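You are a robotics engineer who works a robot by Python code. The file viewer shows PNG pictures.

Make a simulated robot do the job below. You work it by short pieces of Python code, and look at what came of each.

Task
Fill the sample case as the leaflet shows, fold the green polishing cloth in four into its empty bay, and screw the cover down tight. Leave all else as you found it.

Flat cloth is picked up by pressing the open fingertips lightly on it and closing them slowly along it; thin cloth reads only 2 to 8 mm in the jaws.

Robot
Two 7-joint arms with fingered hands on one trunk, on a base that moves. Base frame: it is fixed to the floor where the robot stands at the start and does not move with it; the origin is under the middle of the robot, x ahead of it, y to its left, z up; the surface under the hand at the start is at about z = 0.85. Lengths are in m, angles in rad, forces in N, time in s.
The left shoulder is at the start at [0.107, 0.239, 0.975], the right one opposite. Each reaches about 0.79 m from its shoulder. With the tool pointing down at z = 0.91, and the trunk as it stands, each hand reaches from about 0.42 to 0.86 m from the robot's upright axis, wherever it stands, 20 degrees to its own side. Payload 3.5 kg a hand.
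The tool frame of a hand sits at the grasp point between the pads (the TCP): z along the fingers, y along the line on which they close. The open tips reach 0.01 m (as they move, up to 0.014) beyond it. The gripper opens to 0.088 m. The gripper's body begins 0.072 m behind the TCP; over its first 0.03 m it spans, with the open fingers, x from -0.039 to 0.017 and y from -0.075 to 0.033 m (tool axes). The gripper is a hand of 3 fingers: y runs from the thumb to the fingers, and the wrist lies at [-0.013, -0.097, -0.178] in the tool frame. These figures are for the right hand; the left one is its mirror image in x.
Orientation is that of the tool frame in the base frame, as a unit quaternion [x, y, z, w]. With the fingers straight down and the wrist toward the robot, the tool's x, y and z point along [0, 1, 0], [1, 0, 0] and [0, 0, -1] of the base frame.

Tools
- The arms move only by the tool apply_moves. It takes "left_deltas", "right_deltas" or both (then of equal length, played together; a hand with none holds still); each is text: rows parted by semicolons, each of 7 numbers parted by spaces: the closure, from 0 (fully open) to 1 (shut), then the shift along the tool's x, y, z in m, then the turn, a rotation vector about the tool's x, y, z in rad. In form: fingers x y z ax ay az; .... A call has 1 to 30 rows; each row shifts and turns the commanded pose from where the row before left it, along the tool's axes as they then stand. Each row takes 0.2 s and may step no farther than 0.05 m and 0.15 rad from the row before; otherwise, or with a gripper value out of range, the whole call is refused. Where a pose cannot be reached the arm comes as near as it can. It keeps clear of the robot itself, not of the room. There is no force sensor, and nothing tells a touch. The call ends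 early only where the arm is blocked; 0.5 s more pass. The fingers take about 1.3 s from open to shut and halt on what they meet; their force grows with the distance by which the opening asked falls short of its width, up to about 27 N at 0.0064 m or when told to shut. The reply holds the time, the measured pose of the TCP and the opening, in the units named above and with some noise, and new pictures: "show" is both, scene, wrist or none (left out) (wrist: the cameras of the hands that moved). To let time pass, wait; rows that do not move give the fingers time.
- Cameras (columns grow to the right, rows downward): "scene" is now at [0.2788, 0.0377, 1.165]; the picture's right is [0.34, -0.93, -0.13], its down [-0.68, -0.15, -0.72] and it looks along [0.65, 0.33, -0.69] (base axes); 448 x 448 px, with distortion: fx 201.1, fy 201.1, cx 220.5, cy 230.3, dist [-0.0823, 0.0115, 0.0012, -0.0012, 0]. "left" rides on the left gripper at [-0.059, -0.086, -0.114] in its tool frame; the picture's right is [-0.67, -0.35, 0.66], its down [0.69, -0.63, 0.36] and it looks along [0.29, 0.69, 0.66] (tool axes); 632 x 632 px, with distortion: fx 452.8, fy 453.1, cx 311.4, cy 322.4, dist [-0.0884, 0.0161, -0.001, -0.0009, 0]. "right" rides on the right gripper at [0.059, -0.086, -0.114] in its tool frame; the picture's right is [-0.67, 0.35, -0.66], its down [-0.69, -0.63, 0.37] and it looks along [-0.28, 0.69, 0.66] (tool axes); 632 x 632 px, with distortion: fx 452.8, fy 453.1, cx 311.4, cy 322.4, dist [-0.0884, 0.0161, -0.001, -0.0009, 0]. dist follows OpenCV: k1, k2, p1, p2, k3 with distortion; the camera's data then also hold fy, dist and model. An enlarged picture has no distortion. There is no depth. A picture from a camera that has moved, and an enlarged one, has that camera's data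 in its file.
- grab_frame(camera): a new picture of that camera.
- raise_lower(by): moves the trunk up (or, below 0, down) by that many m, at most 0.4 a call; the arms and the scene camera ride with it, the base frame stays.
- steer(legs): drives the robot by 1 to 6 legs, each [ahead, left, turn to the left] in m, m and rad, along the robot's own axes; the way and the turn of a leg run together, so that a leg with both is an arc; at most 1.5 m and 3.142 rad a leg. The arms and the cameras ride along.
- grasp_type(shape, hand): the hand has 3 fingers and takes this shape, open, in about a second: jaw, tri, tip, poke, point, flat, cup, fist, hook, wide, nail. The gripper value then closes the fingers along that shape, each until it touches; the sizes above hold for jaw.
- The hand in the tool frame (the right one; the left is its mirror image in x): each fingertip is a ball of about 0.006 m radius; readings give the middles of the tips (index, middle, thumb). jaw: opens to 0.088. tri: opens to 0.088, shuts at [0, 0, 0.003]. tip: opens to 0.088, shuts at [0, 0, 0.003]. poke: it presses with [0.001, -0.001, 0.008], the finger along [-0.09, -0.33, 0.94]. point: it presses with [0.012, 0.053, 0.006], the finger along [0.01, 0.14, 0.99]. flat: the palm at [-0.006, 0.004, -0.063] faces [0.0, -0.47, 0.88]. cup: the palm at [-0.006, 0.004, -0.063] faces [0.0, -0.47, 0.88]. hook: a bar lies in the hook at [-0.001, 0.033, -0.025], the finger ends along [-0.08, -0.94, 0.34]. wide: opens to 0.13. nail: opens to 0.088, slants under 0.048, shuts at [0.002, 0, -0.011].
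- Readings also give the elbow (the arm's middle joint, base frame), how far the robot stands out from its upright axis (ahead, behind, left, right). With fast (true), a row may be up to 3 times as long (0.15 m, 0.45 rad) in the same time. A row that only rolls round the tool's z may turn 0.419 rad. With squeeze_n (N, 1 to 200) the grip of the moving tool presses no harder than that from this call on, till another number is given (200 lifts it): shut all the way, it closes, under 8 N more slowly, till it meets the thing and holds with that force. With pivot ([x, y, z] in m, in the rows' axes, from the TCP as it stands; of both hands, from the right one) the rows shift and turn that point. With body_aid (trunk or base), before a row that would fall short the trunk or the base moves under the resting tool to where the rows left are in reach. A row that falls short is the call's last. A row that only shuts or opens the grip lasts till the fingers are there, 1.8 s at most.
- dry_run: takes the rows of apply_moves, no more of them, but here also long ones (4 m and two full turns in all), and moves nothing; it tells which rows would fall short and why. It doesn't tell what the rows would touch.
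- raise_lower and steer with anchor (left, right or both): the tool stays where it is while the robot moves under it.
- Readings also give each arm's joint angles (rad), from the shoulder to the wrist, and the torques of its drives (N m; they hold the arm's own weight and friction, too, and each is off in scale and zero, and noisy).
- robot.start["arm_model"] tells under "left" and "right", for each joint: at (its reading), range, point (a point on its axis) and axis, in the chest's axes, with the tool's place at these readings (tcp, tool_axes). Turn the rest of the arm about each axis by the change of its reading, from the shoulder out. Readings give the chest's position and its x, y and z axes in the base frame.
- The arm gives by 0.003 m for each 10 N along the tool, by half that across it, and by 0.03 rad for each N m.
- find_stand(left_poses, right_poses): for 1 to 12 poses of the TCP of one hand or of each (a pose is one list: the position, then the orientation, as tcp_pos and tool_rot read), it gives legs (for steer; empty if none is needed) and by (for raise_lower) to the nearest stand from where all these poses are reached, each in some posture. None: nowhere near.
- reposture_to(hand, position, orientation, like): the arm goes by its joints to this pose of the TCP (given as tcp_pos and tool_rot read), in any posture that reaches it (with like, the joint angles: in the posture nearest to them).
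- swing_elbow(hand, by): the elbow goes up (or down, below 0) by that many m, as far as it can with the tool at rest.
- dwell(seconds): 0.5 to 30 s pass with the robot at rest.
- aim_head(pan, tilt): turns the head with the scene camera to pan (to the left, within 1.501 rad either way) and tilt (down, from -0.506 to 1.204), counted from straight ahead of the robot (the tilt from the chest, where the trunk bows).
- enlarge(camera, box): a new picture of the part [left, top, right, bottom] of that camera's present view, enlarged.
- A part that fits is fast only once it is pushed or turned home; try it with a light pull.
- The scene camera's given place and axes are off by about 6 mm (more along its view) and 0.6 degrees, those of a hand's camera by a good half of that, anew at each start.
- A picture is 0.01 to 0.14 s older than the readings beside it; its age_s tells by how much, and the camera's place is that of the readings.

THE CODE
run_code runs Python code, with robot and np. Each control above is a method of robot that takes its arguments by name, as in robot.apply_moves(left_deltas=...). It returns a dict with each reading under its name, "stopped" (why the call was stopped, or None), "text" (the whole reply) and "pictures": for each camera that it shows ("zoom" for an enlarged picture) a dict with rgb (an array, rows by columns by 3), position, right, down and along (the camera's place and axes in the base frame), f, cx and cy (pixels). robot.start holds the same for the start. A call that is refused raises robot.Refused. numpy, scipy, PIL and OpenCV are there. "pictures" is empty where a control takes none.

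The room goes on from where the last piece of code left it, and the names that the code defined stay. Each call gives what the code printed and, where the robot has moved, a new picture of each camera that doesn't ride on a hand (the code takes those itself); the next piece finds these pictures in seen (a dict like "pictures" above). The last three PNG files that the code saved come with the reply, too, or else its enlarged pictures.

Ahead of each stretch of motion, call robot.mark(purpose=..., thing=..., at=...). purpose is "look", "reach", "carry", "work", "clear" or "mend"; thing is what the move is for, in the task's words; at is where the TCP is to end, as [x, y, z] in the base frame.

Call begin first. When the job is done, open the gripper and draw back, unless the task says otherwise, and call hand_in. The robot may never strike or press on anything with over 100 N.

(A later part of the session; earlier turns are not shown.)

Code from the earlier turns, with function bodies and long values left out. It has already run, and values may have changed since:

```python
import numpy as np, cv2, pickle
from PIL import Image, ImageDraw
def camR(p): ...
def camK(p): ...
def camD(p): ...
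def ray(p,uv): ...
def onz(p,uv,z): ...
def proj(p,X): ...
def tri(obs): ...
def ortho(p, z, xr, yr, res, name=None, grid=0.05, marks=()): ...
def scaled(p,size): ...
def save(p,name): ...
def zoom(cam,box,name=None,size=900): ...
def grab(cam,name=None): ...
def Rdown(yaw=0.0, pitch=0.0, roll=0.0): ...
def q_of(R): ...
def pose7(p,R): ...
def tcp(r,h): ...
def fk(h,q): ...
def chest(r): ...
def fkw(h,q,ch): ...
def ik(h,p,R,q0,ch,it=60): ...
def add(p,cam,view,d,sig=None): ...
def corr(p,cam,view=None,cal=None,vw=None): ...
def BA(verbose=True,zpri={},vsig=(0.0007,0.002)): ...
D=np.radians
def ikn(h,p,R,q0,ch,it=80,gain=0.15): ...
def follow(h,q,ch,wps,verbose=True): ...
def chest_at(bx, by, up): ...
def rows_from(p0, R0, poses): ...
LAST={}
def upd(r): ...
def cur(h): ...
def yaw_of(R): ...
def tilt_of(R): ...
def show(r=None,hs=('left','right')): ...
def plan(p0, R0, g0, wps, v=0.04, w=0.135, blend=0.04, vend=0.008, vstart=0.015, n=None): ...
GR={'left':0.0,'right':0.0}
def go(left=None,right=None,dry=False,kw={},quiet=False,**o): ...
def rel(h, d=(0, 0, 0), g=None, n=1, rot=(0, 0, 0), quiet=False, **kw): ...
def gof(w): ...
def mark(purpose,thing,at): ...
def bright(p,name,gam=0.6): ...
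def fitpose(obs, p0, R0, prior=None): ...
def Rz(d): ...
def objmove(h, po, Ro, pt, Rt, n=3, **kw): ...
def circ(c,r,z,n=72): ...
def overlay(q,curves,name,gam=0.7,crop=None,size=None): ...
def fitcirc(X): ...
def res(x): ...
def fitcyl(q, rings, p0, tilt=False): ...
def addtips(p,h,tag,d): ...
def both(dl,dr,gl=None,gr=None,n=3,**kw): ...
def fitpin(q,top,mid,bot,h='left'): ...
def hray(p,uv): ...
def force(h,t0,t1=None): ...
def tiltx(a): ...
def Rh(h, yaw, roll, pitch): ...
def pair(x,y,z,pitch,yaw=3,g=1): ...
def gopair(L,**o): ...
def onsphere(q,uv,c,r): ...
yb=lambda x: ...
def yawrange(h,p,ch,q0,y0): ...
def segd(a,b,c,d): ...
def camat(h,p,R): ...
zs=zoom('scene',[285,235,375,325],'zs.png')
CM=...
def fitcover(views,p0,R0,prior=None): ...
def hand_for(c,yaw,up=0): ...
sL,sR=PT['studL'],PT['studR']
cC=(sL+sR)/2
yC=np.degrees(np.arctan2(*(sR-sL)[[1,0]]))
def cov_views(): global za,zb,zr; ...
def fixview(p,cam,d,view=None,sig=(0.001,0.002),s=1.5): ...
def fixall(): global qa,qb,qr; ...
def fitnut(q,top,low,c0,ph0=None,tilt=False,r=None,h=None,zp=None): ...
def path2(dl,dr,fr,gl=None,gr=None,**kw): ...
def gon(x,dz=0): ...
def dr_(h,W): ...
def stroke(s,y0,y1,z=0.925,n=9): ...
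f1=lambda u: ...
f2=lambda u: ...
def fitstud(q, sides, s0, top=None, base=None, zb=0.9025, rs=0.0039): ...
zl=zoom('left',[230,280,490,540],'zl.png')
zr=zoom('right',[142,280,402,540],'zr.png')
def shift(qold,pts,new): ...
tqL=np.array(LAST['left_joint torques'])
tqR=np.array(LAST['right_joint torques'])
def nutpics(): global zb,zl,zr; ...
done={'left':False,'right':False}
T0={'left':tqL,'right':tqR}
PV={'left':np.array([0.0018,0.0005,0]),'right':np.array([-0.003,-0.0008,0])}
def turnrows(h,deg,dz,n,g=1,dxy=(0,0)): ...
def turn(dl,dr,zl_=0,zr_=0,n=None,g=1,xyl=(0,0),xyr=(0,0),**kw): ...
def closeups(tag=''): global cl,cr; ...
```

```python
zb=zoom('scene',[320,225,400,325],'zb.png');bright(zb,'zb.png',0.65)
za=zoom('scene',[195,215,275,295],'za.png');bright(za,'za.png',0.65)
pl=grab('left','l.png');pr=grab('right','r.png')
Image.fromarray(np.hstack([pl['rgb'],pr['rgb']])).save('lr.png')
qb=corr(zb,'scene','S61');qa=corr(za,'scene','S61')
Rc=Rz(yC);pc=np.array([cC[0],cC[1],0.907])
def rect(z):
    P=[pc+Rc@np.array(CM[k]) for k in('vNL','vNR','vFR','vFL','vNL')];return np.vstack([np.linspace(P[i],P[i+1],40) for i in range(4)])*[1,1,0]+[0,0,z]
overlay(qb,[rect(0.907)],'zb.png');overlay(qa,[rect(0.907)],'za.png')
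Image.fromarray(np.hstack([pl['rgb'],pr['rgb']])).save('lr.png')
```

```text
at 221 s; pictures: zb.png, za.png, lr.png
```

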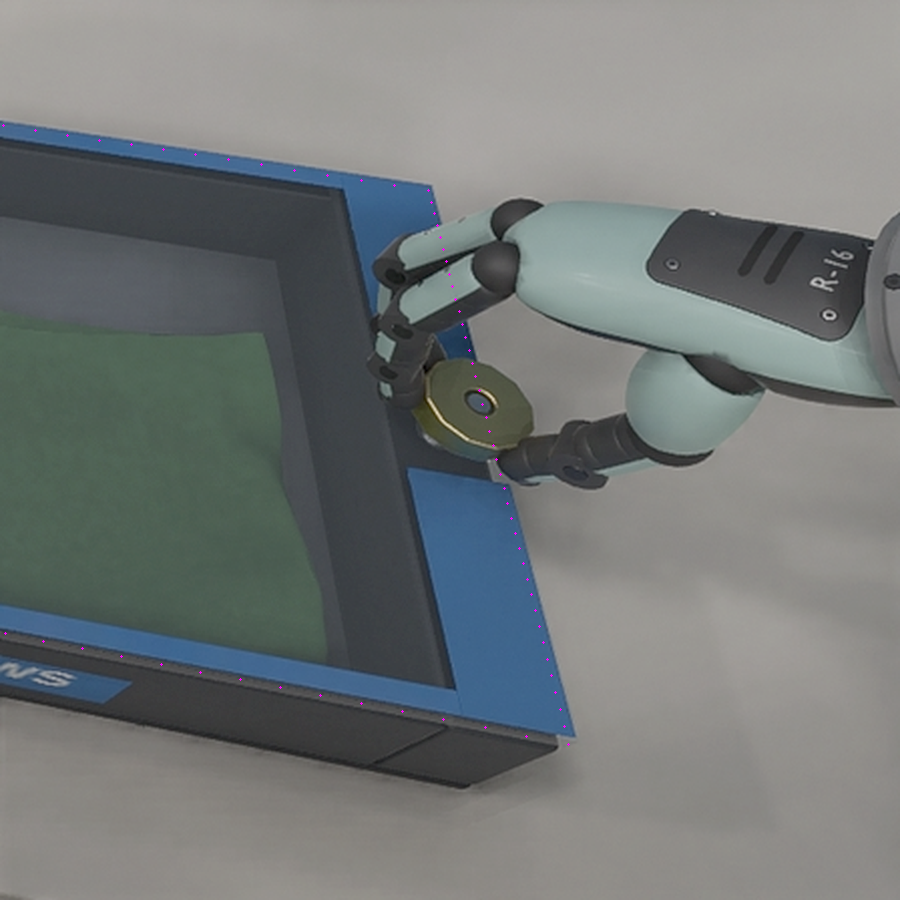

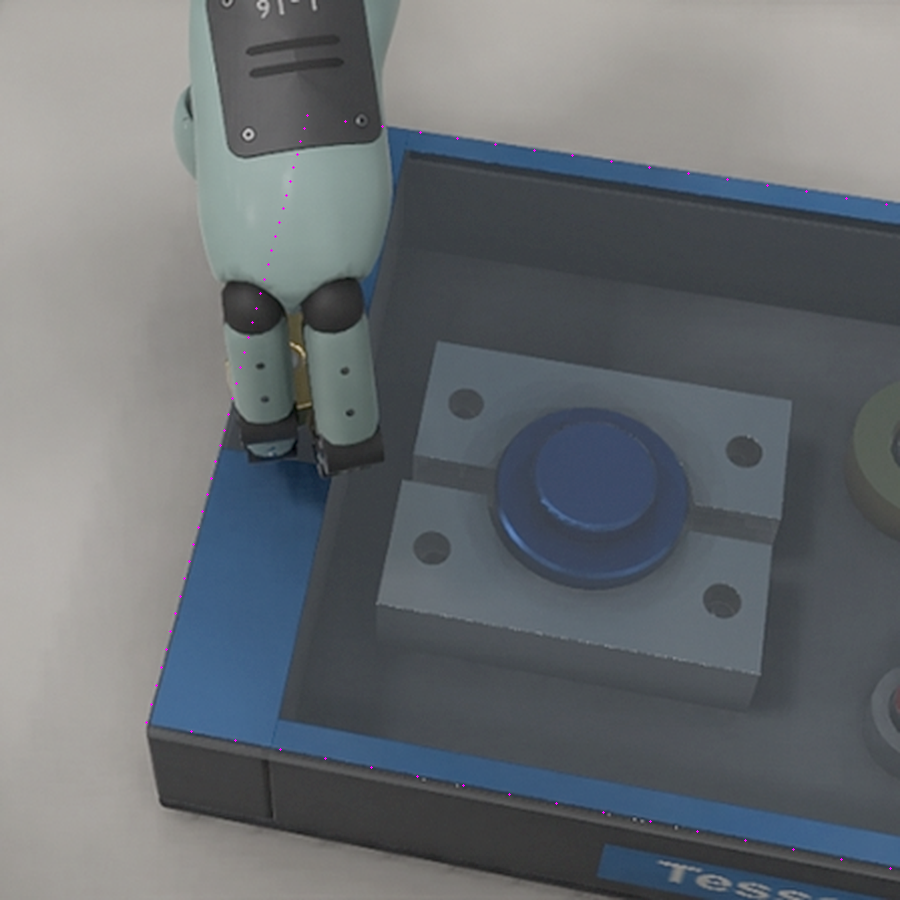

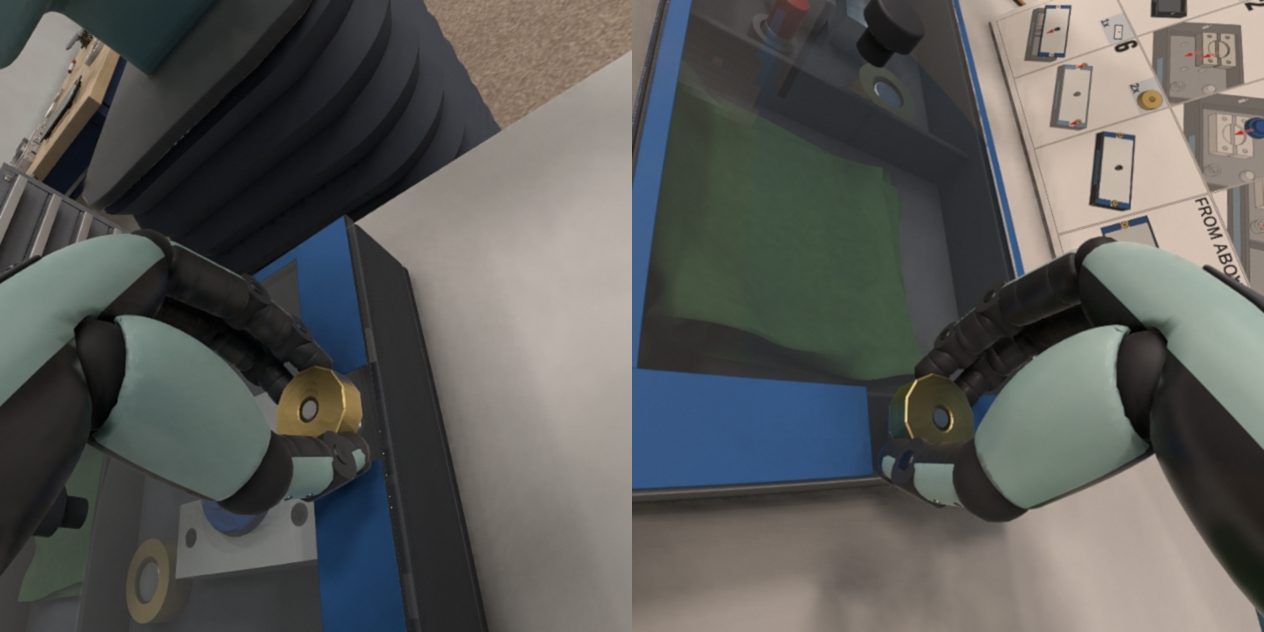

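```python
turn(85,85,0.0003,0.0003,xyr=(0,0.0018))
closeups('2')
```

```text
left [0.584  0.5881 0.9206] yaw 119.80 lean [0.18 1.11] open 0.0225 q [1.546, 0.517, -1.581, 1.581, 2.625, -2.398, -1.902] elb [0.5364, 0.752, 1.1927]
right [0.6024 0.2024 0.9209] yaw -30.00 lean [-0.51 -0.03] open 0.0205 q [1.279, 1.337, -1.564, 2.3, 1.178, -1.679, 2.506] elb [0.4117, -0.0029, 1.2194]
t 223.8 stopped None base [0.1792, 0.4793, 0.005] chest [0.1817, 0.4798, 1.2004]
left pivot [0.5822 0.5876 0.9206] tq [12.47, 0.55, 5.53, 0.68, 0.62, 0.66, -0.21] [[-0.005, 0.017, 0.0027], [0.0084, 0.0178, 0.0032], [0.0007, -0.0166, 0.0017]]
right pivot [0.6002 0.2002 0.9209] tq [9.21, 1.94, 4.34, 3.38, 0.37, 0.98, 0.11] [[0.0063, 0.0158, 0.0034], [-0.0093, 0.0175, 0.0044], [0.0001, -0.0166, 0.0022]]
at 224 s; pictures: scene, c2.png
```

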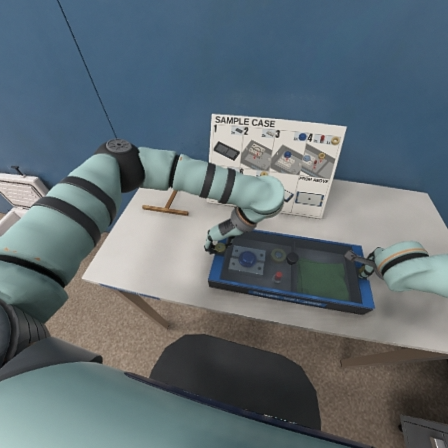

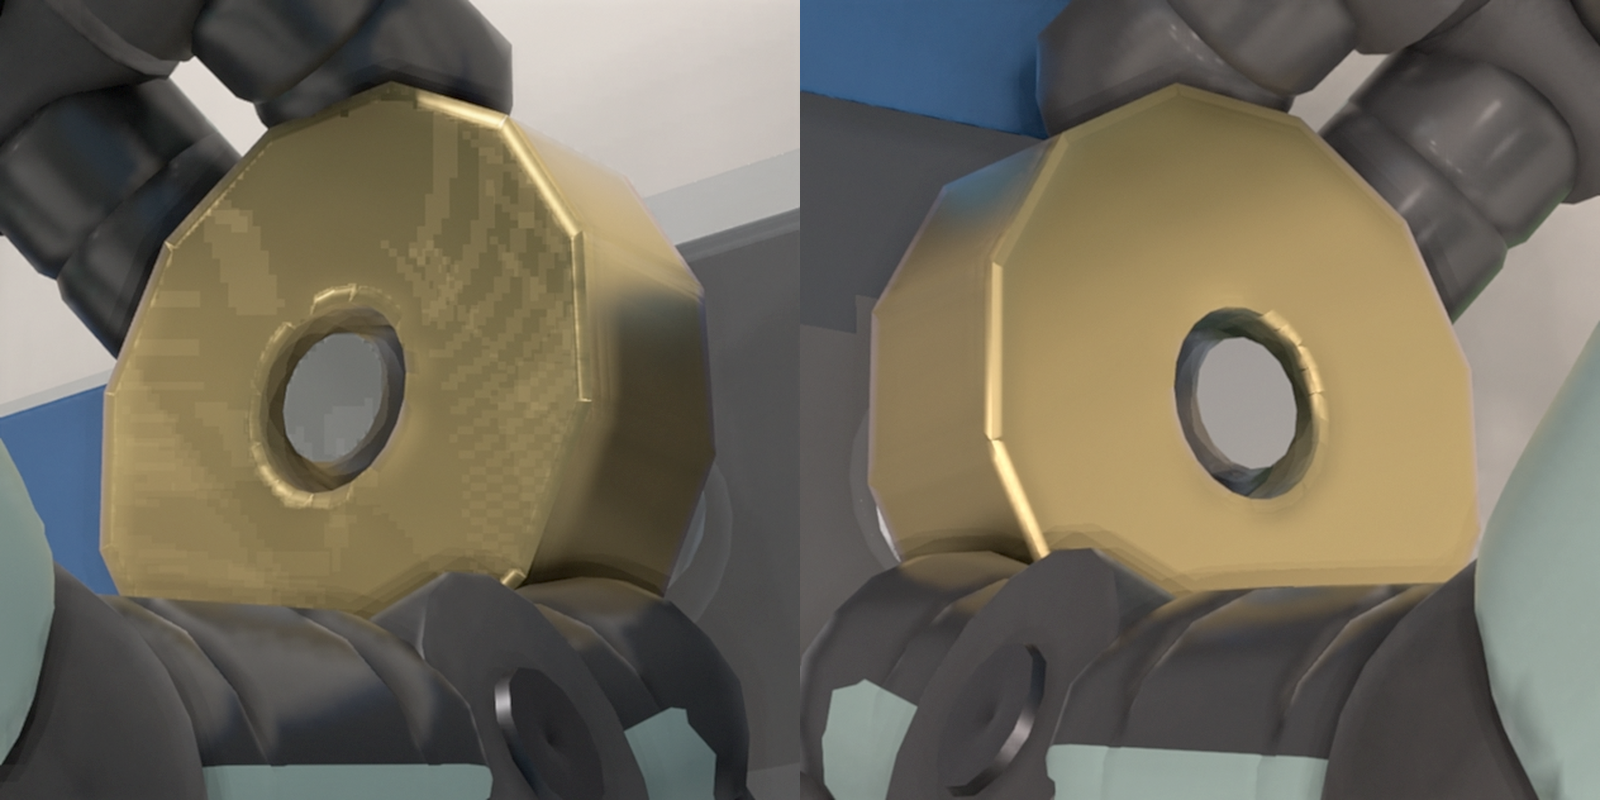

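```python
def zon(q,uv,xy):
    d=ray(q,np.array(uv,float));o=np.array(q['position']);t=(np.array(xy[:2])-o[:2])@d[:2]/(d[:2]@d[:2]);return o[2]+t*d[2]
c=onz(qa,(148,729),0.9012);print(c,zon(qa,(160,804),c))
c=onz(qa,(269,758),0.9012);print(c,zon(qa,(273,820),c))
c=onz(qb,(558,745),0.9012);print(c,zon(qb,(466,787),c))
c=onz(qb,(445,727),0.9012);print(c,zon(qb,(372,769),c))
c=onz(corr(zs,'scene','S61'),(869,727),0.9012);print(c,zon(corr(zs,'scene','S61'),(775,769),c))
print({k:v for k,v in LAST.items() if 'allow' in k})
def rollrows(deg,g,n):return '; '.join(['%.3f 0 0 0 0 0 %.5f'%(g,D(deg)/n)]*n)
print(robot.dry_run(left_deltas=rollrows(-270,0.48,16),right_deltas=rollrows(-270,0.48,16))['text'])
```

```text
[0.4887 0.5979 0.9012] 0.8537319298188272
[0.489  0.5684 0.9012] 0.8615317322487043
[0.5112 0.1803 0.9012] 0.8553831318675551
[0.5085 0.2098 0.9012] 0.8600080862779362
[0.5105 0.1806 0.9012] 0.8585503385976092
{"left joints allow a turn about the tool's z of": [1.396, -2.793], "right joints allow a turn about the tool's z of": [0.349, -1.047]}
every row is in reach
left fingertips at the last pose, as now bent (base frame): [[0.599, 0.593, 0.917], [0.593, 0.606, 0.917], [0.567, 0.58, 0.918]]
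right fingertips at the last pose, as now bent (base frame): [[0.599, 0.187, 0.917], [0.585, 0.192, 0.916], [0.61, 0.218, 0.918]]
at 224 s; pictures: scene
```

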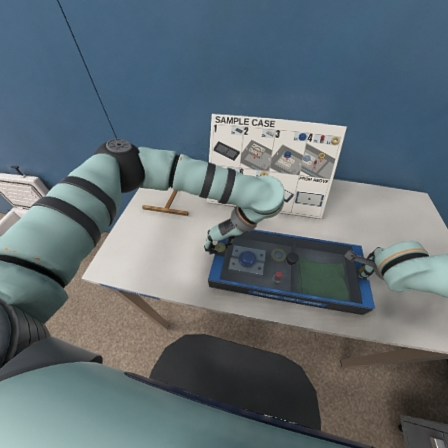

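```python
def unwind(deg=270,up=0.0012,hands=('left','right'),n=None,close=False,cor={},**kw):
    a={};n=n or int(np.ceil(deg/17))
    for h in hands:
        v=PV[h];c=np.array(cor.get(h,(0,0)))
        p,R=cur(h);cv=(Rz(deg)@R).T@np.r_[c,0]
        rows=['0.5 0 0 0 0 0 0','0.48 %.5f %.5f %.5f 0 0 -0.08'%(v[0],v[1],-up)]
        rem=D(deg)-0.08-0.10
        w=np.minimum(1,np.minimum(np.arange(1,n+1)/2+0.1,np.arange(n,0,-1)/2+0.1));w=w/w.sum()*rem
        rows+=['0.48 0 0 0 0 0 %.5f'%-x for x in w]
        rows+=['0.52 %.5f %.5f 0 0 0 -0.10'%(-v[0]+cv[0],-v[1]+cv[1])]
        if close:rows+=['0.55 0 0 0 0 0 0','1 0 0 0 0 0 0']
        a[h+'_deltas']='; '.join(rows);GR[h]=1 if close else 0.52
    r=upd(robot.apply_moves(**a,**kw));show(r,hands)
    if r['stopped'] or 'short' in r['text']:print(r['text'])
    for h in hands:
        p,R=cur(h);print(h,'pivot',np.round(p+R@PV[h],4),'tq',LAST[h+'_joint torques'])
    return r
mark('work','brass nuts',(sL[0],sL[1],0.92))
unwind(270)
nutpics()
```

```text
left [0.5822 0.5893 0.9209] yaw 26.91 lean [0.48 0.78] open 0.0428 q [1.297, 0.733, -1.443, 2.197, 1.566, -2.325, 3.025] elb [0.507, 0.8358, 1.1466]
right [0.6014 0.1994 0.922 ] yaw -120.13 lean [-0.7 -0.4] open 0.0423 q [1.372, 1.004, -1.504, 1.768, 2.429, -2.423, -2.196] elb [0.4824, 0.0697, 1.1968]
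t 229.2 stopped None base [0.1792, 0.4793, 0.005] chest [0.1798, 0.4813, 1.2003]
clock: 229.2
left_tcp_pos: [0.5822, 0.5893, 0.9209]
left_tool_rot: [0.523, 0.852, 0.008, 0.0]
left_opening: 0.0428
left_shape: jaw
left_fingertips: [[-0.0053, 0.028, 0.0043], [0.0089, 0.0275, 0.0043], [-0.0001, -0.0283, 0.0022]]
left_joint angles: [1.297, 0.733, -1.443, 2.197, 1.566, -2.325, 3.025]
left_joint torques: [11.61, 2.18, 4.46, 1.2, -0.22, -0.3, -0.03]
left_elbow: [0.507, 0.8358, 1.1466]
left hand out of reach, approached as far as the arm can: row 19 (row 19: joint 7 at its end (1 is at the shoulder); short by 0.003 m and 0.052 rad)
right_tcp_pos: [0.6014, 0.1994, 0.922]
right_tool_rot: [0.966, -0.26, -0.005, 0.005]
right_opening: 0.0423
right_shape: jaw
right_fingertips: [[0.0046, 0.0273, 0.0038], [-0.0085, 0.0268, 0.0041], [-0.0003, -0.0289, 0.0017]]
right_joint angles: [1.372, 1.004, -1.504, 1.768, 2.429, -2.423, -2.196]
right_joint torques: [13.36, 4.41, 5.14, 0.17, 0.03, -0.15, 0.09]
right_elbow: [0.4824, 0.0697, 1.1968]
left joints allow a turn about the tool's z of: [6.109, 0.0]
right joints allow a turn about the tool's z of: [3.142, -1.047]
trunk travel left (down, up): [-0.276, 0.178]
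robot x, y, heading: [0.1792, 0.4793, 0.005]
stands out: [0.543, 0.265, 0.417, 0.487]
chest position: [0.1798, 0.4813, 1.2003]
chest axes: [[0.9961, 0.0059, -0.0882], [-0.006, 1.0, 0.0001], [0.0882, 0.0005, 0.9961]]
head pan, tilt: [0.25, 0.848]
left pivot [0.5818 0.5911 0.9209] tq [11.61, 2.18, 4.46, 1.2, -0.22, -0.3, -0.03]
right pivot [0.5992 0.2016 0.922 ] tq [13.36, 4.41, 5.14, 0.17, 0.03, -0.15, 0.09]
at 229 s; pictures: scene, zl.png, zr.png, zb.png
```

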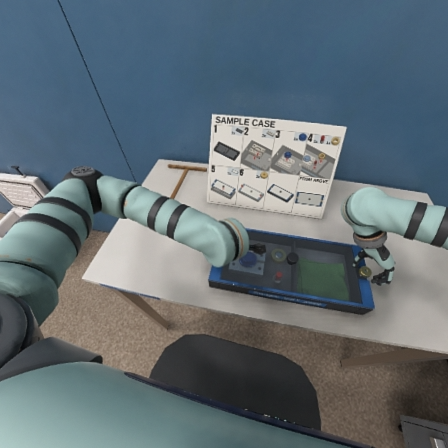

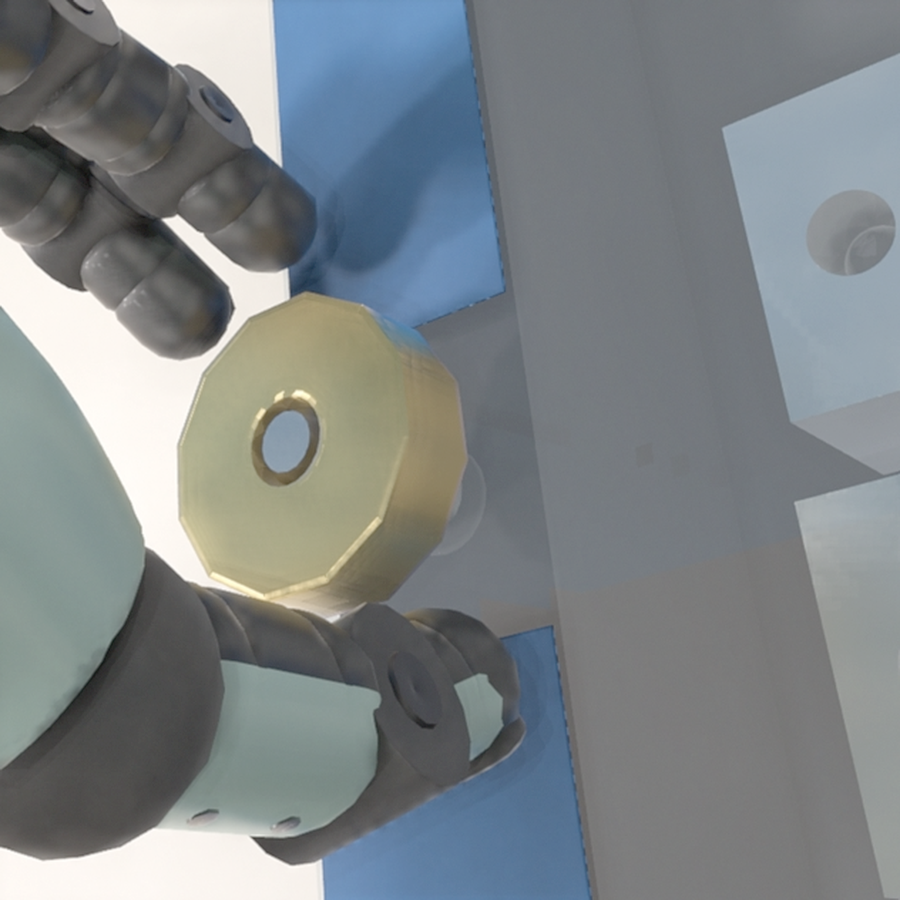

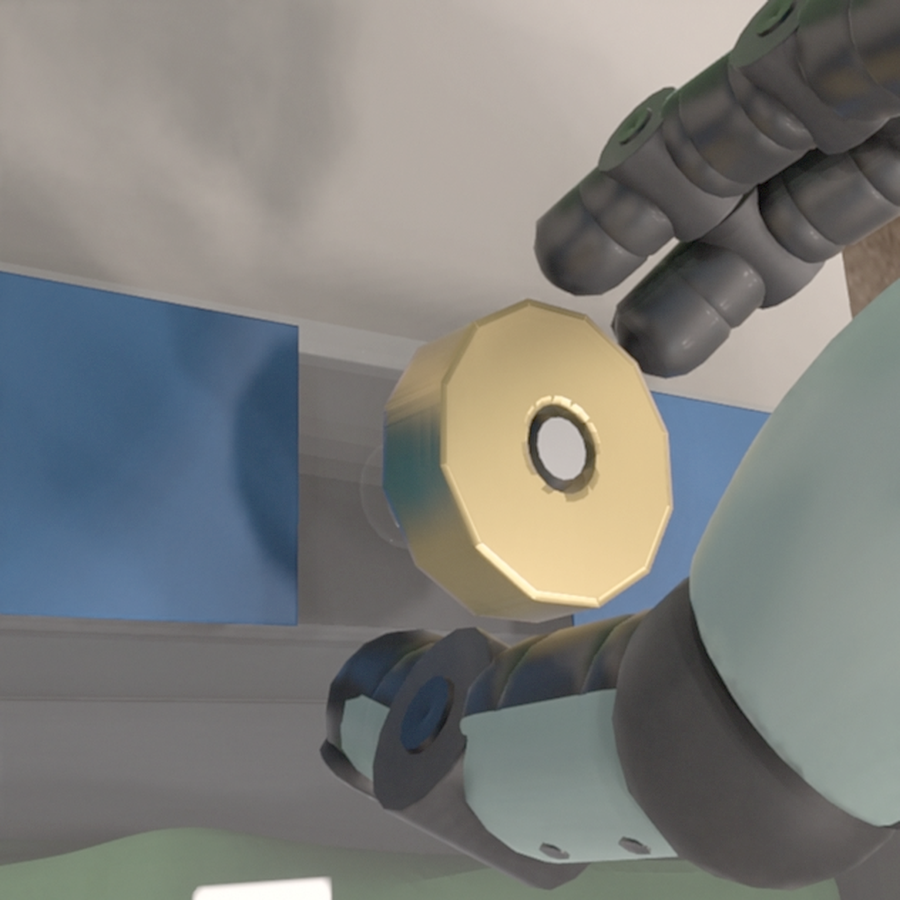

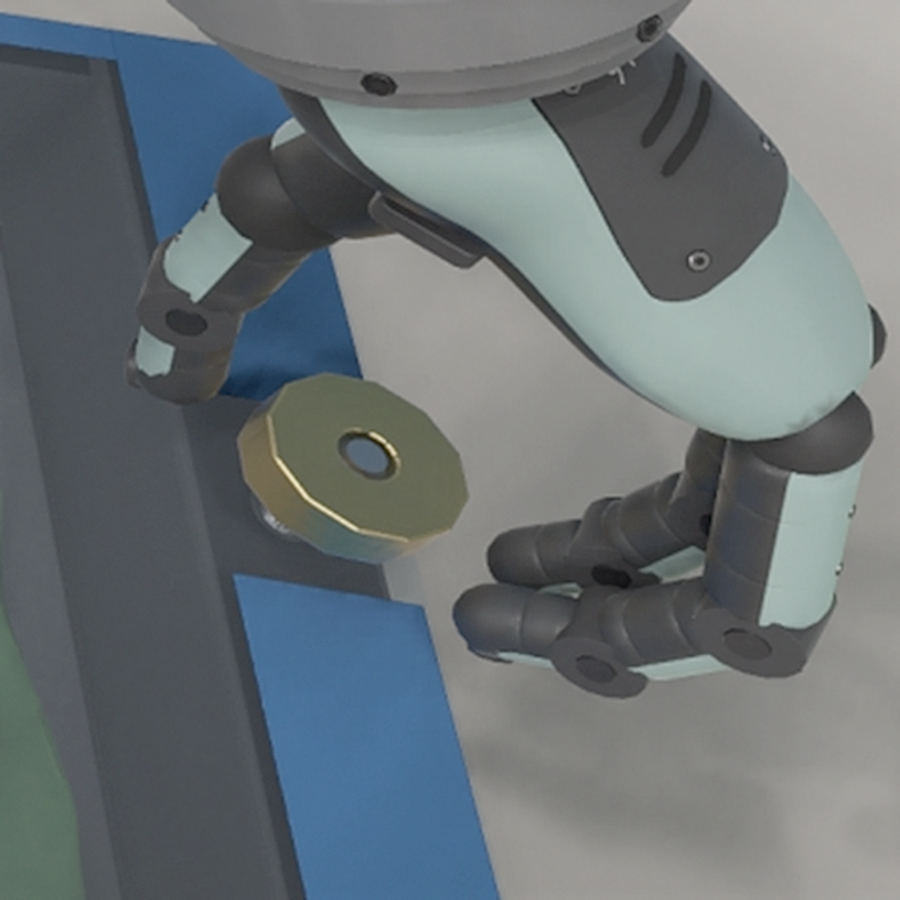

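```python
ql=corr(zl,'left');qr=corr(zr,'right')
x1,R1=fitnut(ql,[(305,292),(366,307),(405,358),(410,436),(383,520),(328,583),(263,599),(208,575),(178,516),(178,444),(203,374),(249,318)],[(424,338),(459,382),(467,455)],np.r_[sL[:2],0.9265],r=0.01485,h=0.009)
x2,R2=fitnut(qr,[(528,298),(586,316),(638,365),(669,433),(673,506),(649,572),(599,608),(535,600),(477,545),(441,466),(442,382),(474,322)],[(418,349),(385,410),(383,487),(414,561)],np.r_[sR[:2],0.9265],r=0.01485,h=0.009)
for h,x in(('left',x1),('right',x2)):
    p,R=cur(h);print(h,'nut top in tool',np.round(R.T@(x[:3]-p),4),'thumb off flat',round((yaw_of(R)-np.degrees(x[3]))%30-15,1))
```

```text
nut [0.5807 0.5883 0.9264] phase -11.4 r 0.0148 h 0.0090 axis lean [ 0. -0.] rms 2.1
nut [0.6005 0.2007 0.9281] phase -14.5 r 0.0148 h 0.0090 axis lean [0. 0.] rms 1.3
left nut top in tool [-0.0002 -0.0018 -0.0055] thumb off flat -6.7
right nut top in tool [-0.0015 -0.0006 -0.0061] thumb off flat -0.7
at 229 s; pictures: none, as the robot has not moved
```

```python
def stroke2(deg,pre,dz=None,hands=('left','right'),sq=15,close=True):
    a={};n=int(np.ceil(deg/8.5));dz=deg/360*0.00125 if dz is None else dz
    for h in hands:
        p,R=cur(h);P=[]
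        p1,R1_=p,R
        if close:
            R1_=Rdown(D(yaw_of(R)));p1=p+R@np.array(pre.get(h,(0,0,0)));P=[(0.56,p1,R1_),(1,p1,R1_)]
        c=p1+R1_@PV[h]
        for i in range(1,n+1):
            Rn=Rz(-deg*i/n)@R1_;P.append((1,c-[0,0,dz*i/n]-Rn@PV[h],Rn))
        a[h+'_deltas']=rows_from(p,R,P).replace('-0.00000','0').replace('0.00000','0');GR[h]=1
    r=upd(robot.apply_moves(**a,squeeze_n=sq));show(r,hands)
    if r['stopped'] or 'short' in r['text']:print(r['text'])
    for h in hands:
        p,R=cur(h);print(h,'pivot',np.round(p+R@PV[h],4),'tq',LAST[h+'_joint torques'],LAST[h+'_fingertips'])
stroke2(237,{'left':(-0.0028,-0.0018,-0.0008),'right':(0.0022,0.0006,-0.001)})
closeups('3')
```

```text
left [0.5826 0.5906 0.9213] yaw 150.10 lean [-0.47  0.13] open 0.0204 q [1.456, 0.571, -1.468, 1.47, 2.74, -2.321, -1.613] elb [0.5275, 0.7775, 1.1722]
right [0.6032 0.2023 0.9237] yaw 3.16 lean [0.07 0.57] open 0.0205 q [1.232, 1.531, -1.581, 2.3, 0.86, -1.019, 1.74] elb [0.3642, -0.0284, 1.2389]
t 237.2 stopped None base [0.1792, 0.4793, 0.005] chest [0.1806, 0.4819, 1.2017]
left pivot [0.5813 0.5893 0.9213] tq [15.48, 0.49, 7.02, 1.07, 0.77, 1.05, -0.23] [[-0.0052, 0.0156, 0.0031], [0.0101, 0.0178, 0.0039], [0.001, -0.0185, 0.0015]]
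right pivot [0.6026 0.1993 0.9237] tq [9.54, 5.9, 6.11, 1.82, -0.34, 0.1, 0.12] [[0.004, 0.0164, 0.0034], [-0.0081, 0.0168, 0.0036], [-0.0001, -0.0188, 0.0014]]
at 237 s; pictures: scene, c3.png
```

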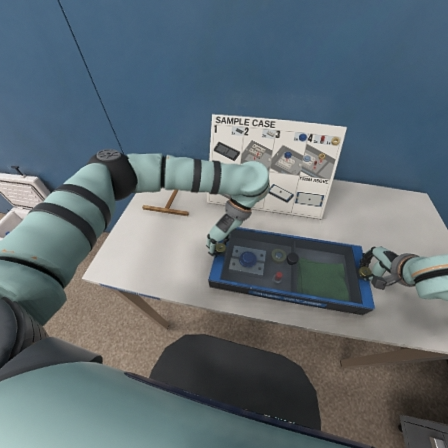

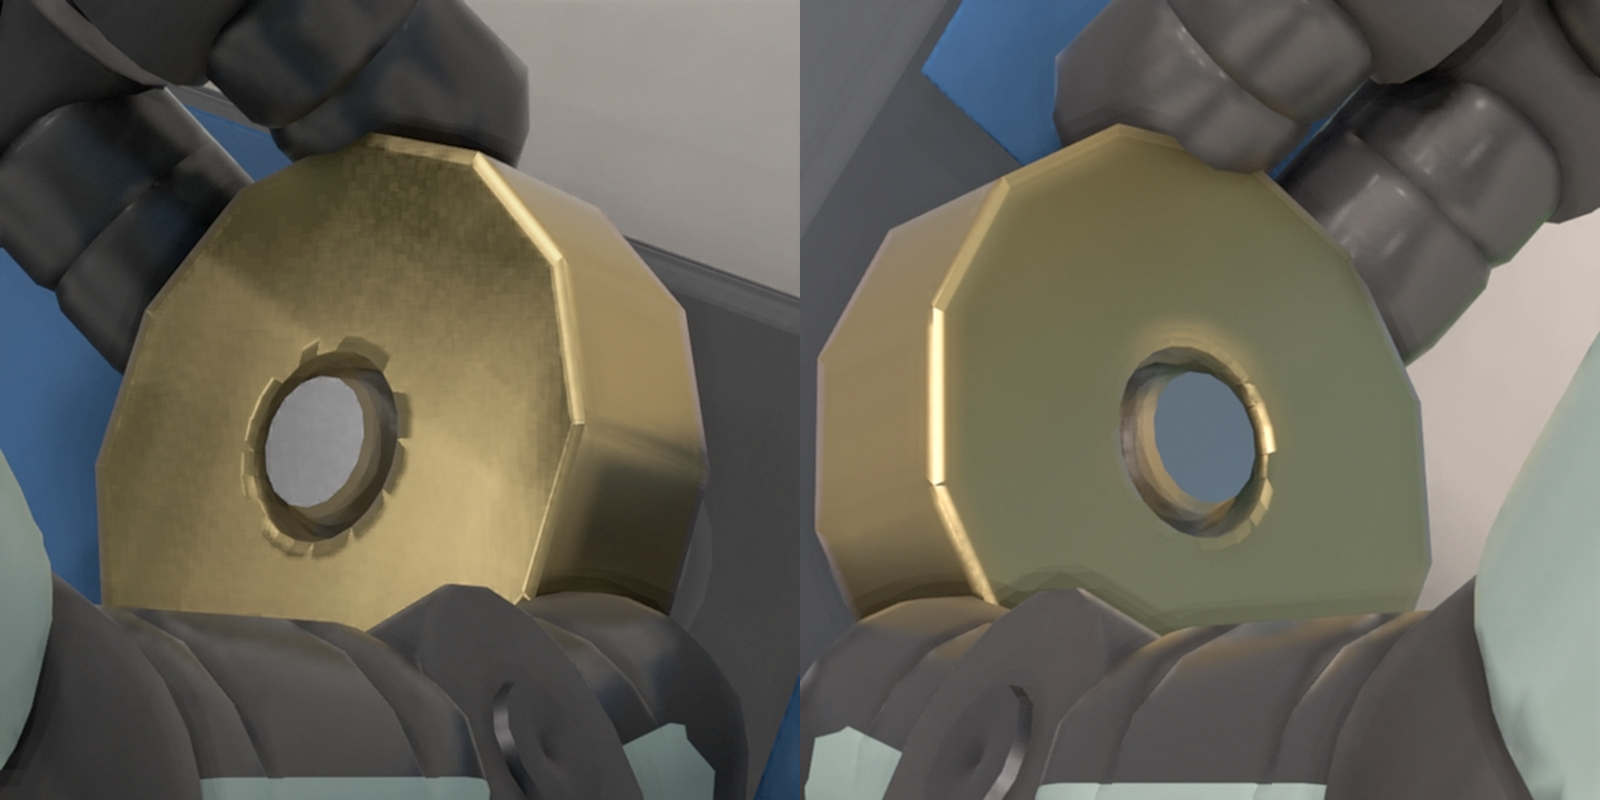

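```python
def nutstate(tl_,ll_,sl_,tr_,lr_,sr_):
    out={}
    for h,c,t,l,s,off,st in(('left',cl,tl_,ll_,sl_,0,sL),('right',cr,tr_,lr_,sr_,800,sR)):
        if t is None:continue
        q=corr(c,h);o=np.array([off,0])
        x,_=fitnut(q,np.array(t)-o,np.array(l)-o,np.r_[st[:2],0.925],r=0.01485,h=0.009)
        p,R=cur(h)
        print(h,'in tool',np.round(R.T@(x[:3]-p),4),'hand minus flat %.1f'%((yaw_of(R)-np.degrees(x[3]))%30-15),'stud over nut %.2f mm'%(1000*(zon(q,np.array(s)-o,x)-x[2])));out[h]=x
    return out
ns=nutstate([(368,133),(480,151),(564,260),(584,423),(531,597),(97,465),(147,313),(247,185)],[(602,212),(685,311),(709,467)],(314,441),
 [(1118,124),(1003,176),(929,308),(929,485),(1351,256),(1420,403),(1432,558)],[(889,232),(819,359),(816,528)],(1205,437))
def unwind2(degs,dz={},**kw):
    a={};n=int(np.ceil(max(degs.values())/17))
    for h,deg in degs.items():
        v=PV[h]
        rows=['0.5 0 0 0 0 0 0','0.48 %.5f %.5f %.5f 0 0 -0.08'%(v[0],v[1],dz.get(h,0))]
        w=np.minimum(1,np.minimum(np.arange(1,n+1)/2+0.1,np.arange(n,0,-1)/2+0.1));w=w/w.sum()*(D(deg)-0.18)
        rows+=['0.48 0 0 0 0 0 %.5f'%-x for x in w]+['0.52 %.5f %.5f 0 0 0 -0.10'%(-v[0],-v[1])]
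        a[h+'_deltas']='; '.join(rows);GR[h]=0.52
    r=upd(robot.apply_moves(**a,**kw));show(r,list(degs))
    if r['stopped'] or 'short' in r['text']:print(r['text'])
def recentre(z,hands=('left','right')):
    pre={}
    for h in hands:
        p,R=cur(h);s={'left':sL,'right':sR}[h];pre[h]=0.85*R.T@(np.r_[s[:2],z[h]]-(p+R@PV[h]));print(h,'pre',np.round(pre[h],4))
    return pre
```

```text
nut [0.5803 0.5885 0.9249] phase -5.7 r 0.0148 h 0.0090 axis lean [-0.  0.] rms 2.6
left in tool [ 0.003   0.001  -0.0036] hand minus flat -9.2 stud over nut 0.84 mm
nut [0.5986 0.1985 0.9275] phase -11.0 r 0.0149 h 0.0089 axis lean [-0.  0.] rms 1.6
right in tool [-0.0035 -0.0048 -0.0038] hand minus flat -0.9 stud over nut 0.85 mm
at 237 s; pictures: none, as the robot has not moved
```

```python
unwind2({'left':219,'right':211},dz={'left':0.0005,'right':0.0018})
pre=recentre({'left':0.9208,'right':0.9216})
stroke2(237,pre)
closeups('4')
```

```text
left [0.5801 0.5856 0.9205] yaw 8.92 lean [-0.24 -0.1 ] open 0.0422 q [1.215, 0.833, -1.384, 2.269, 1.274, -2.032, 2.525] elb [0.487, 0.8715, 1.1371]
right [0.6012 0.1967 0.9215] yaw -146.21 lean [0.01 0.51] open 0.0416 q [1.447, 1.019, -1.606, 1.628, 2.581, -2.231, -2.053] elb [0.4868, 0.0715, 1.2162]
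t 242.1 stopped None base [0.1792, 0.4793, 0.005] chest [0.1804, 0.4802, 1.2]
left pre [ 0.0006  0.0002 -0.0003]
right pre [ 0.     -0.0007 -0.0001]
left [0.5833 0.5903 0.9212] yaw 131.94 lean [-0.4   0.09] open 0.0218 q [1.492, 0.536, -1.508, 1.525, 2.697, -2.416, -1.759] elb [0.5331, 0.7662, 1.1781]
right [0.6038 0.2007 0.9216] yaw -23.00 lean [0. 0.] open 0.0195 q [1.349, 1.388, -1.667, 2.314, 1.063, -1.508, 2.37] elb [0.4041, -0.0058, 1.2356]
t 249.6 stopped None base [0.1792, 0.4793, 0.005] chest [0.1807, 0.4817, 1.1996]
left pivot [0.5816 0.5895 0.9212] tq [14.46, 3.53, 5.73, -0.13, -0.12, -0.04, -0.01] [[-0.006, 0.0161, 0.0024], [0.0084, 0.0184, 0.0024], [-0.0005, -0.0174, 0.002]]
right pivot [0.6019 0.1983 0.9216] tq [8.6, 5.19, 3.26, 0.95, 0.3, -0.69, -0.09] [[0.0051, 0.015, 0.0035], [-0.0089, 0.0164, 0.0031], [0.0001, -0.0209, 0.0033]]
at 250 s; pictures: scene, c4.png
```

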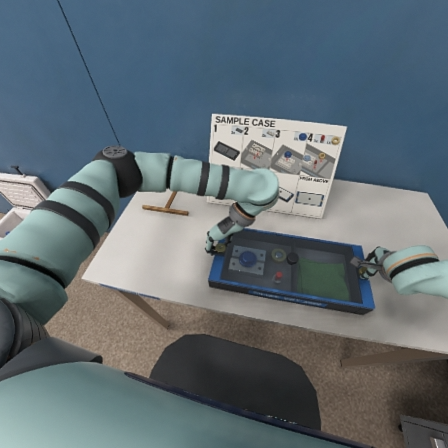

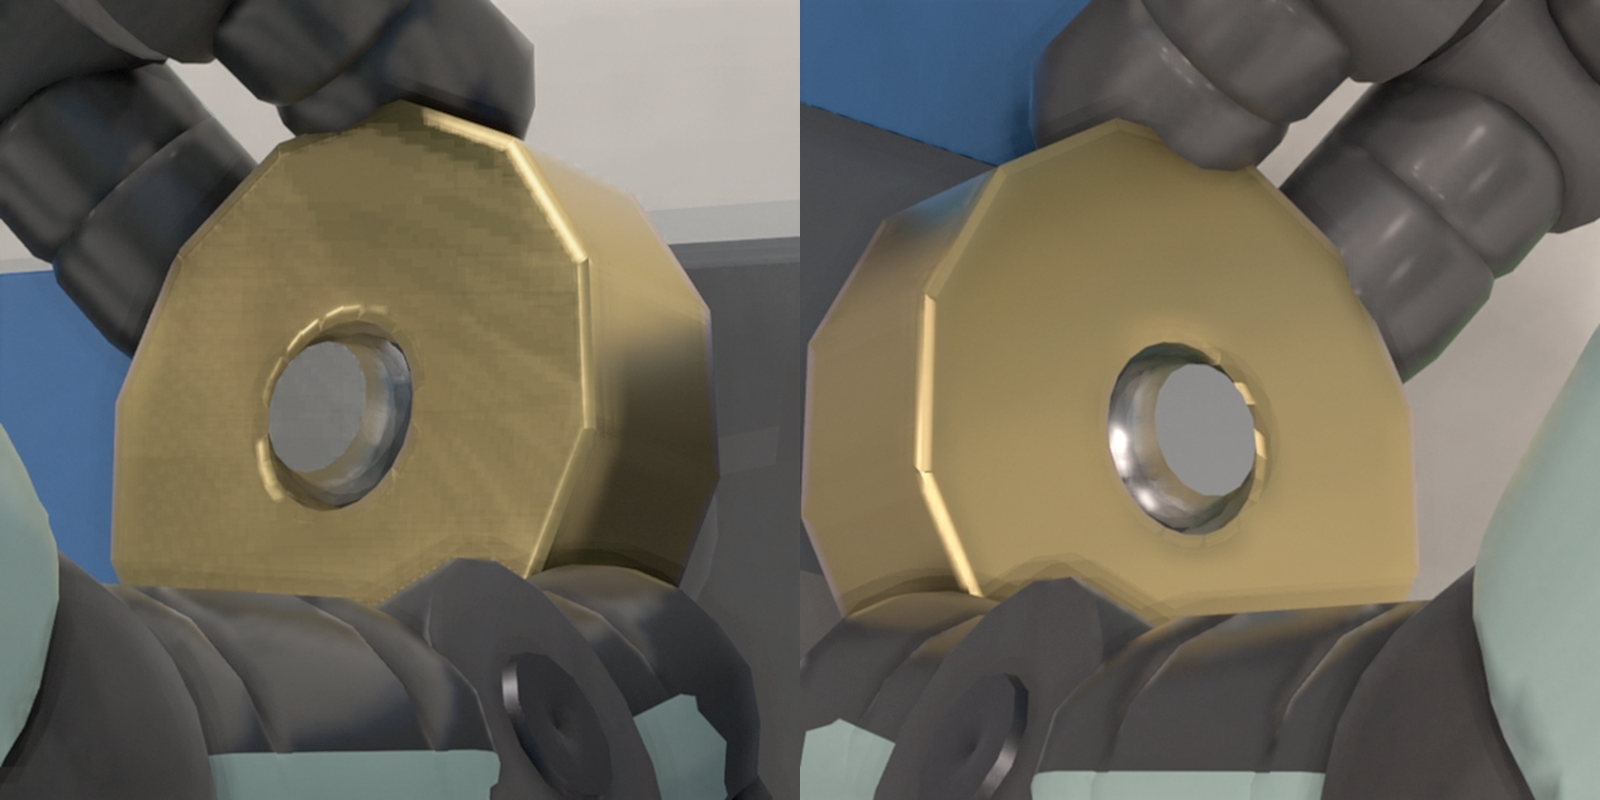

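```python
ns=nutstate([(401,99),(514,142),(589,259),(595,429),(111,558),(116,405),(178,259),(280,150)],[(633,195),(709,311),(720,474)],(317,406),
 [(1115,118),(997,167),(926,294),(918,471),(1339,252),(1410,402),(1418,568)],[(884,222),(810,346),(802,512)],(1205,429))
```

```text
nut [0.5806 0.5882 0.9262] phase 0.2 r 0.0149 h 0.0090 axis lean [0. 0.] rms 1.9
left in tool [ 0.0034  0.0003 -0.005 ] hand minus flat -3.3 stud over nut 1.62 mm
nut [0.5995 0.1986 0.9255] phase -8.3 r 0.0149 h 0.0089 axis lean [0. 0.] rms 2.4
right in tool [-0.0036 -0.0031 -0.0039] hand minus flat 0.3 stud over nut 1.59 mm
at 250 s; pictures: none, as the robot has not moved
```

```python
unwind2({'left':243,'right':240},dz={'left':0.0006,'right':0.0013})
pre=recentre({'left':0.9200,'right':0.9200})
stroke2(237,pre)
closeups('5')
```

```text
left [0.5824 0.5852 0.9207] yaw 15.11 lean [0. 0.] open 0.0422 q [1.271, 0.801, -1.436, 2.25, 1.358, -2.108, 2.702] elb [0.4956, 0.8574, 1.1481]
right [0.6016 0.1963 0.9194] yaw -142.72 lean [-0.15 -0.05] open 0.0418 q [1.48, 1.0, -1.663, 1.632, 2.546, -2.196, -2.114] elb [0.4897, 0.0757, 1.2197]
t 255.4 stopped None base [0.1792, 0.4793, 0.005] chest [0.1805, 0.4797, 1.2]
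left pre [ 0.0014 -0.0013  0.0006]
right pre [-0.0004 -0.0008 -0.0005]
left [0.5836 0.5911 0.9197] yaw 138.26 lean [ 0.15 -0.06] open 0.0221 q [1.496, 0.557, -1.525, 1.52, 2.688, -2.328, -1.745] elb [0.5313, 0.7718, 1.1835]
right [0.6012 0.2002 0.9197] yaw -19.79 lean [0.28 0.2 ] open 0.0215 q [1.314, 1.401, -1.653, 2.32, 1.005, -1.457, 2.309] elb [0.3962, -0.0112, 1.2344]
t 263.4 stopped None base [0.1792, 0.4793, 0.005] chest [0.1809, 0.4802, 1.202]
left pivot [0.582  0.5901 0.9197] tq [13.26, 3.71, 4.66, 0.77, 0.49, -0.02, 0.03] [[-0.0046, 0.0158, 0.0036], [0.0092, 0.0167, 0.0025], [-0.0026, -0.018, 0.0019]]
right pivot [0.5994 0.1976 0.9197] tq [8.26, 4.34, 3.47, 2.2, 0.38, -0.04, -0.04] [[0.0044, 0.0162, 0.0026], [-0.009, 0.0162, 0.003], [0.0011, -0.0189, 0.0018]]
at 263 s; pictures: scene, c5.png
```

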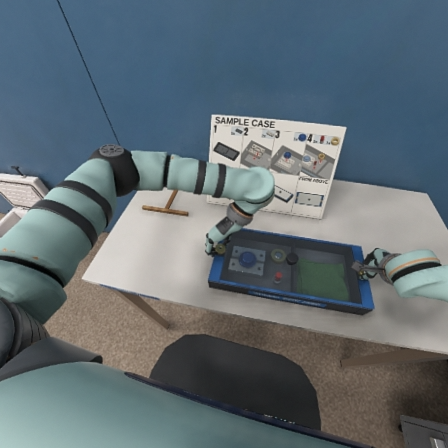

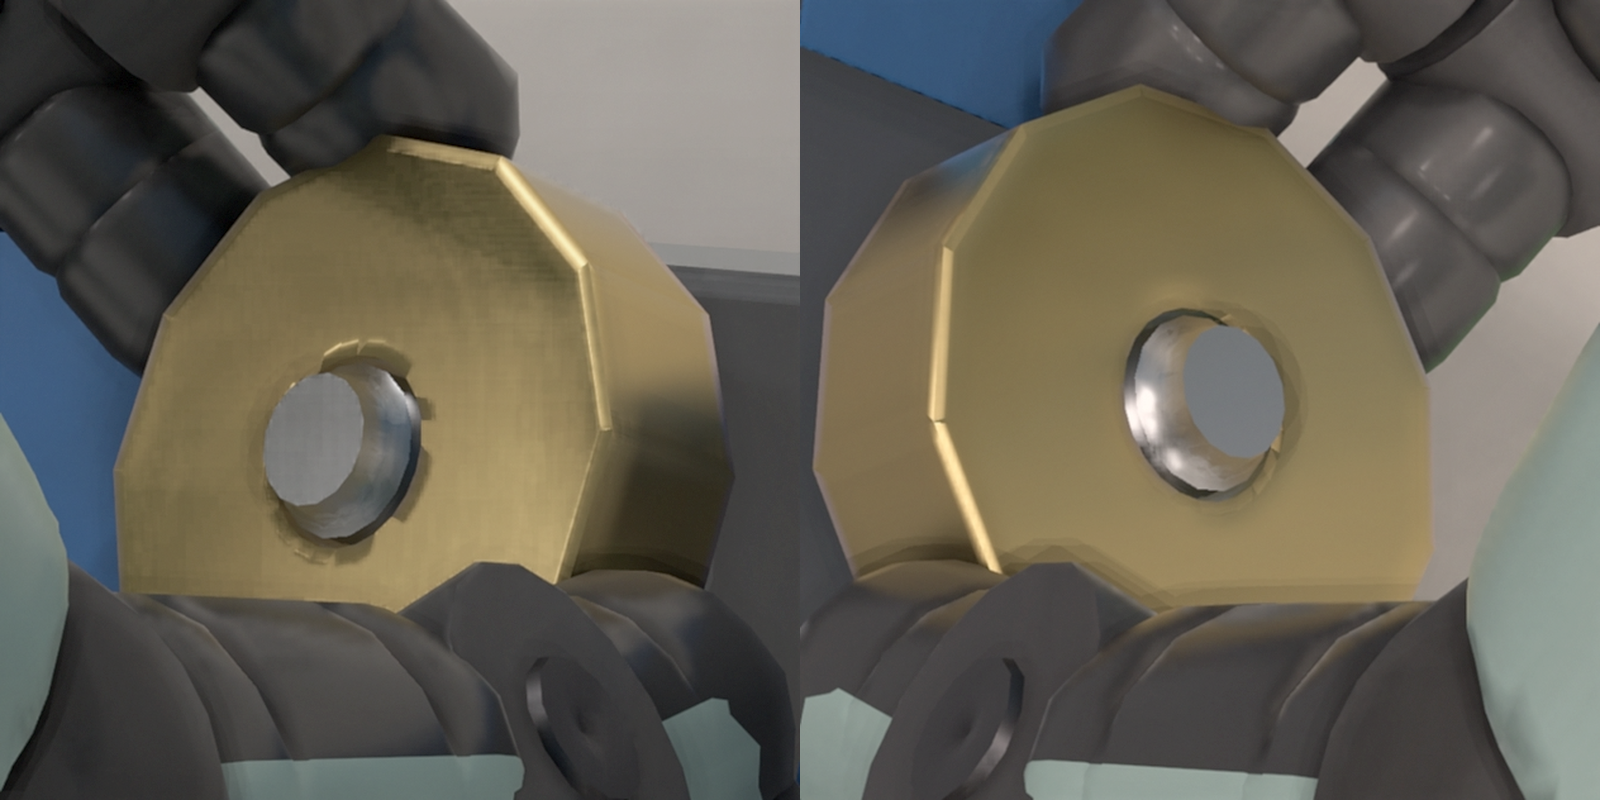

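```python
ns=nutstate([(382,134),(504,155),(591,263),(611,429),(114,468),(163,316),(263,190)],[(622,213),(709,315),(735,475)],(313,439),
 [(1140,84),(1021,127),(944,246),(929,420),(1269,129),(1368,238),(1429,388),(1434,552)],[(904,181),(827,299),(814,468)],(1234,391))
print(LAST['left_joint torques'],LAST['right_joint torques'])
```

```text
nut [0.5819 0.5902 0.9257] phase 12.5 r 0.0149 h 0.0089 axis lean [0. 0.] rms 1.5
left in tool [ 0.0018  0.0007 -0.006 ] hand minus flat -9.2 stud over nut 2.31 mm
nut [0.5991 0.1996 0.9259] phase -7.9 r 0.0149 h 0.0089 axis lean [-0.  0.] rms 1.6
right in tool [-0.0013 -0.0017 -0.0062] hand minus flat 3.1 stud over nut 2.46 mm
[13.26, 3.71, 4.66, 0.77, 0.49, -0.02, 0.03] [8.26, 4.34, 3.47, 2.2, 0.38, -0.04, -0.04]
at 263 s; pictures: none, as the robot has not moved
```

```python
unwind2({'left':219,'right':237},dz={'left':0.0002,'right':0.0002})
pre=recentre({'left':0.9195,'right':0.9196})
stroke2(237,pre)
closeups('6')
```

```text
left [0.5788 0.5882 0.9199] yaw -3.08 lean [0.   0.16] open 0.0428 q [1.251, 0.922, -1.452, 2.313, 1.114, -1.77, 2.258] elb [0.4804, 0.8872, 1.1593]
right [0.6007 0.1956 0.9196] yaw -142.57 lean [0.15 0.05] open 0.0428 q [1.456, 1.011, -1.625, 1.641, 2.546, -2.225, -2.093] elb [0.4881, 0.074, 1.2152]
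t 269.4 stopped None base [0.1792, 0.4793, 0.005] chest [0.1808, 0.4806, 1.1997]
left pre [-0.0014  0.001   0.0003]
right pre [-0.0004 -0.0017  0.    ]
left [0.5818 0.5886 0.9203] yaw 120.49 lean [-0.14  0.08] open 0.0216 q [1.532, 0.531, -1.569, 1.587, 2.608, -2.377, -1.923] elb [0.5337, 0.7569, 1.1903]
right [0.6024 0.2025 0.9186] yaw -19.63 lean [-0.07  0.09] open 0.0233 q [1.356, 1.393, -1.695, 2.316, 1.012, -1.445, 2.316] elb [0.4027, -0.0087, 1.236]
t 276.9 stopped None base [0.1792, 0.4793, 0.005] chest [0.1807, 0.4794, 1.202]
left pivot [0.58   0.5881 0.9203] tq [13.33, 3.89, 4.37, -0.09, 0.27, -0.12, 0.04] [[-0.0044, 0.0175, 0.0038], [0.0089, 0.0167, 0.0025], [-0.0002, -0.0179, 0.0031]]
right pivot [0.6006 0.1999 0.9186] tq [8.85, 4.44, 3.76, 0.96, 0.01, -0.28, 0.0] [[0.0063, 0.015, 0.0028], [-0.0091, 0.0183, 0.0029], [0.0, -0.0182, 0.0024]]
at 277 s; pictures: scene, c6.png
```

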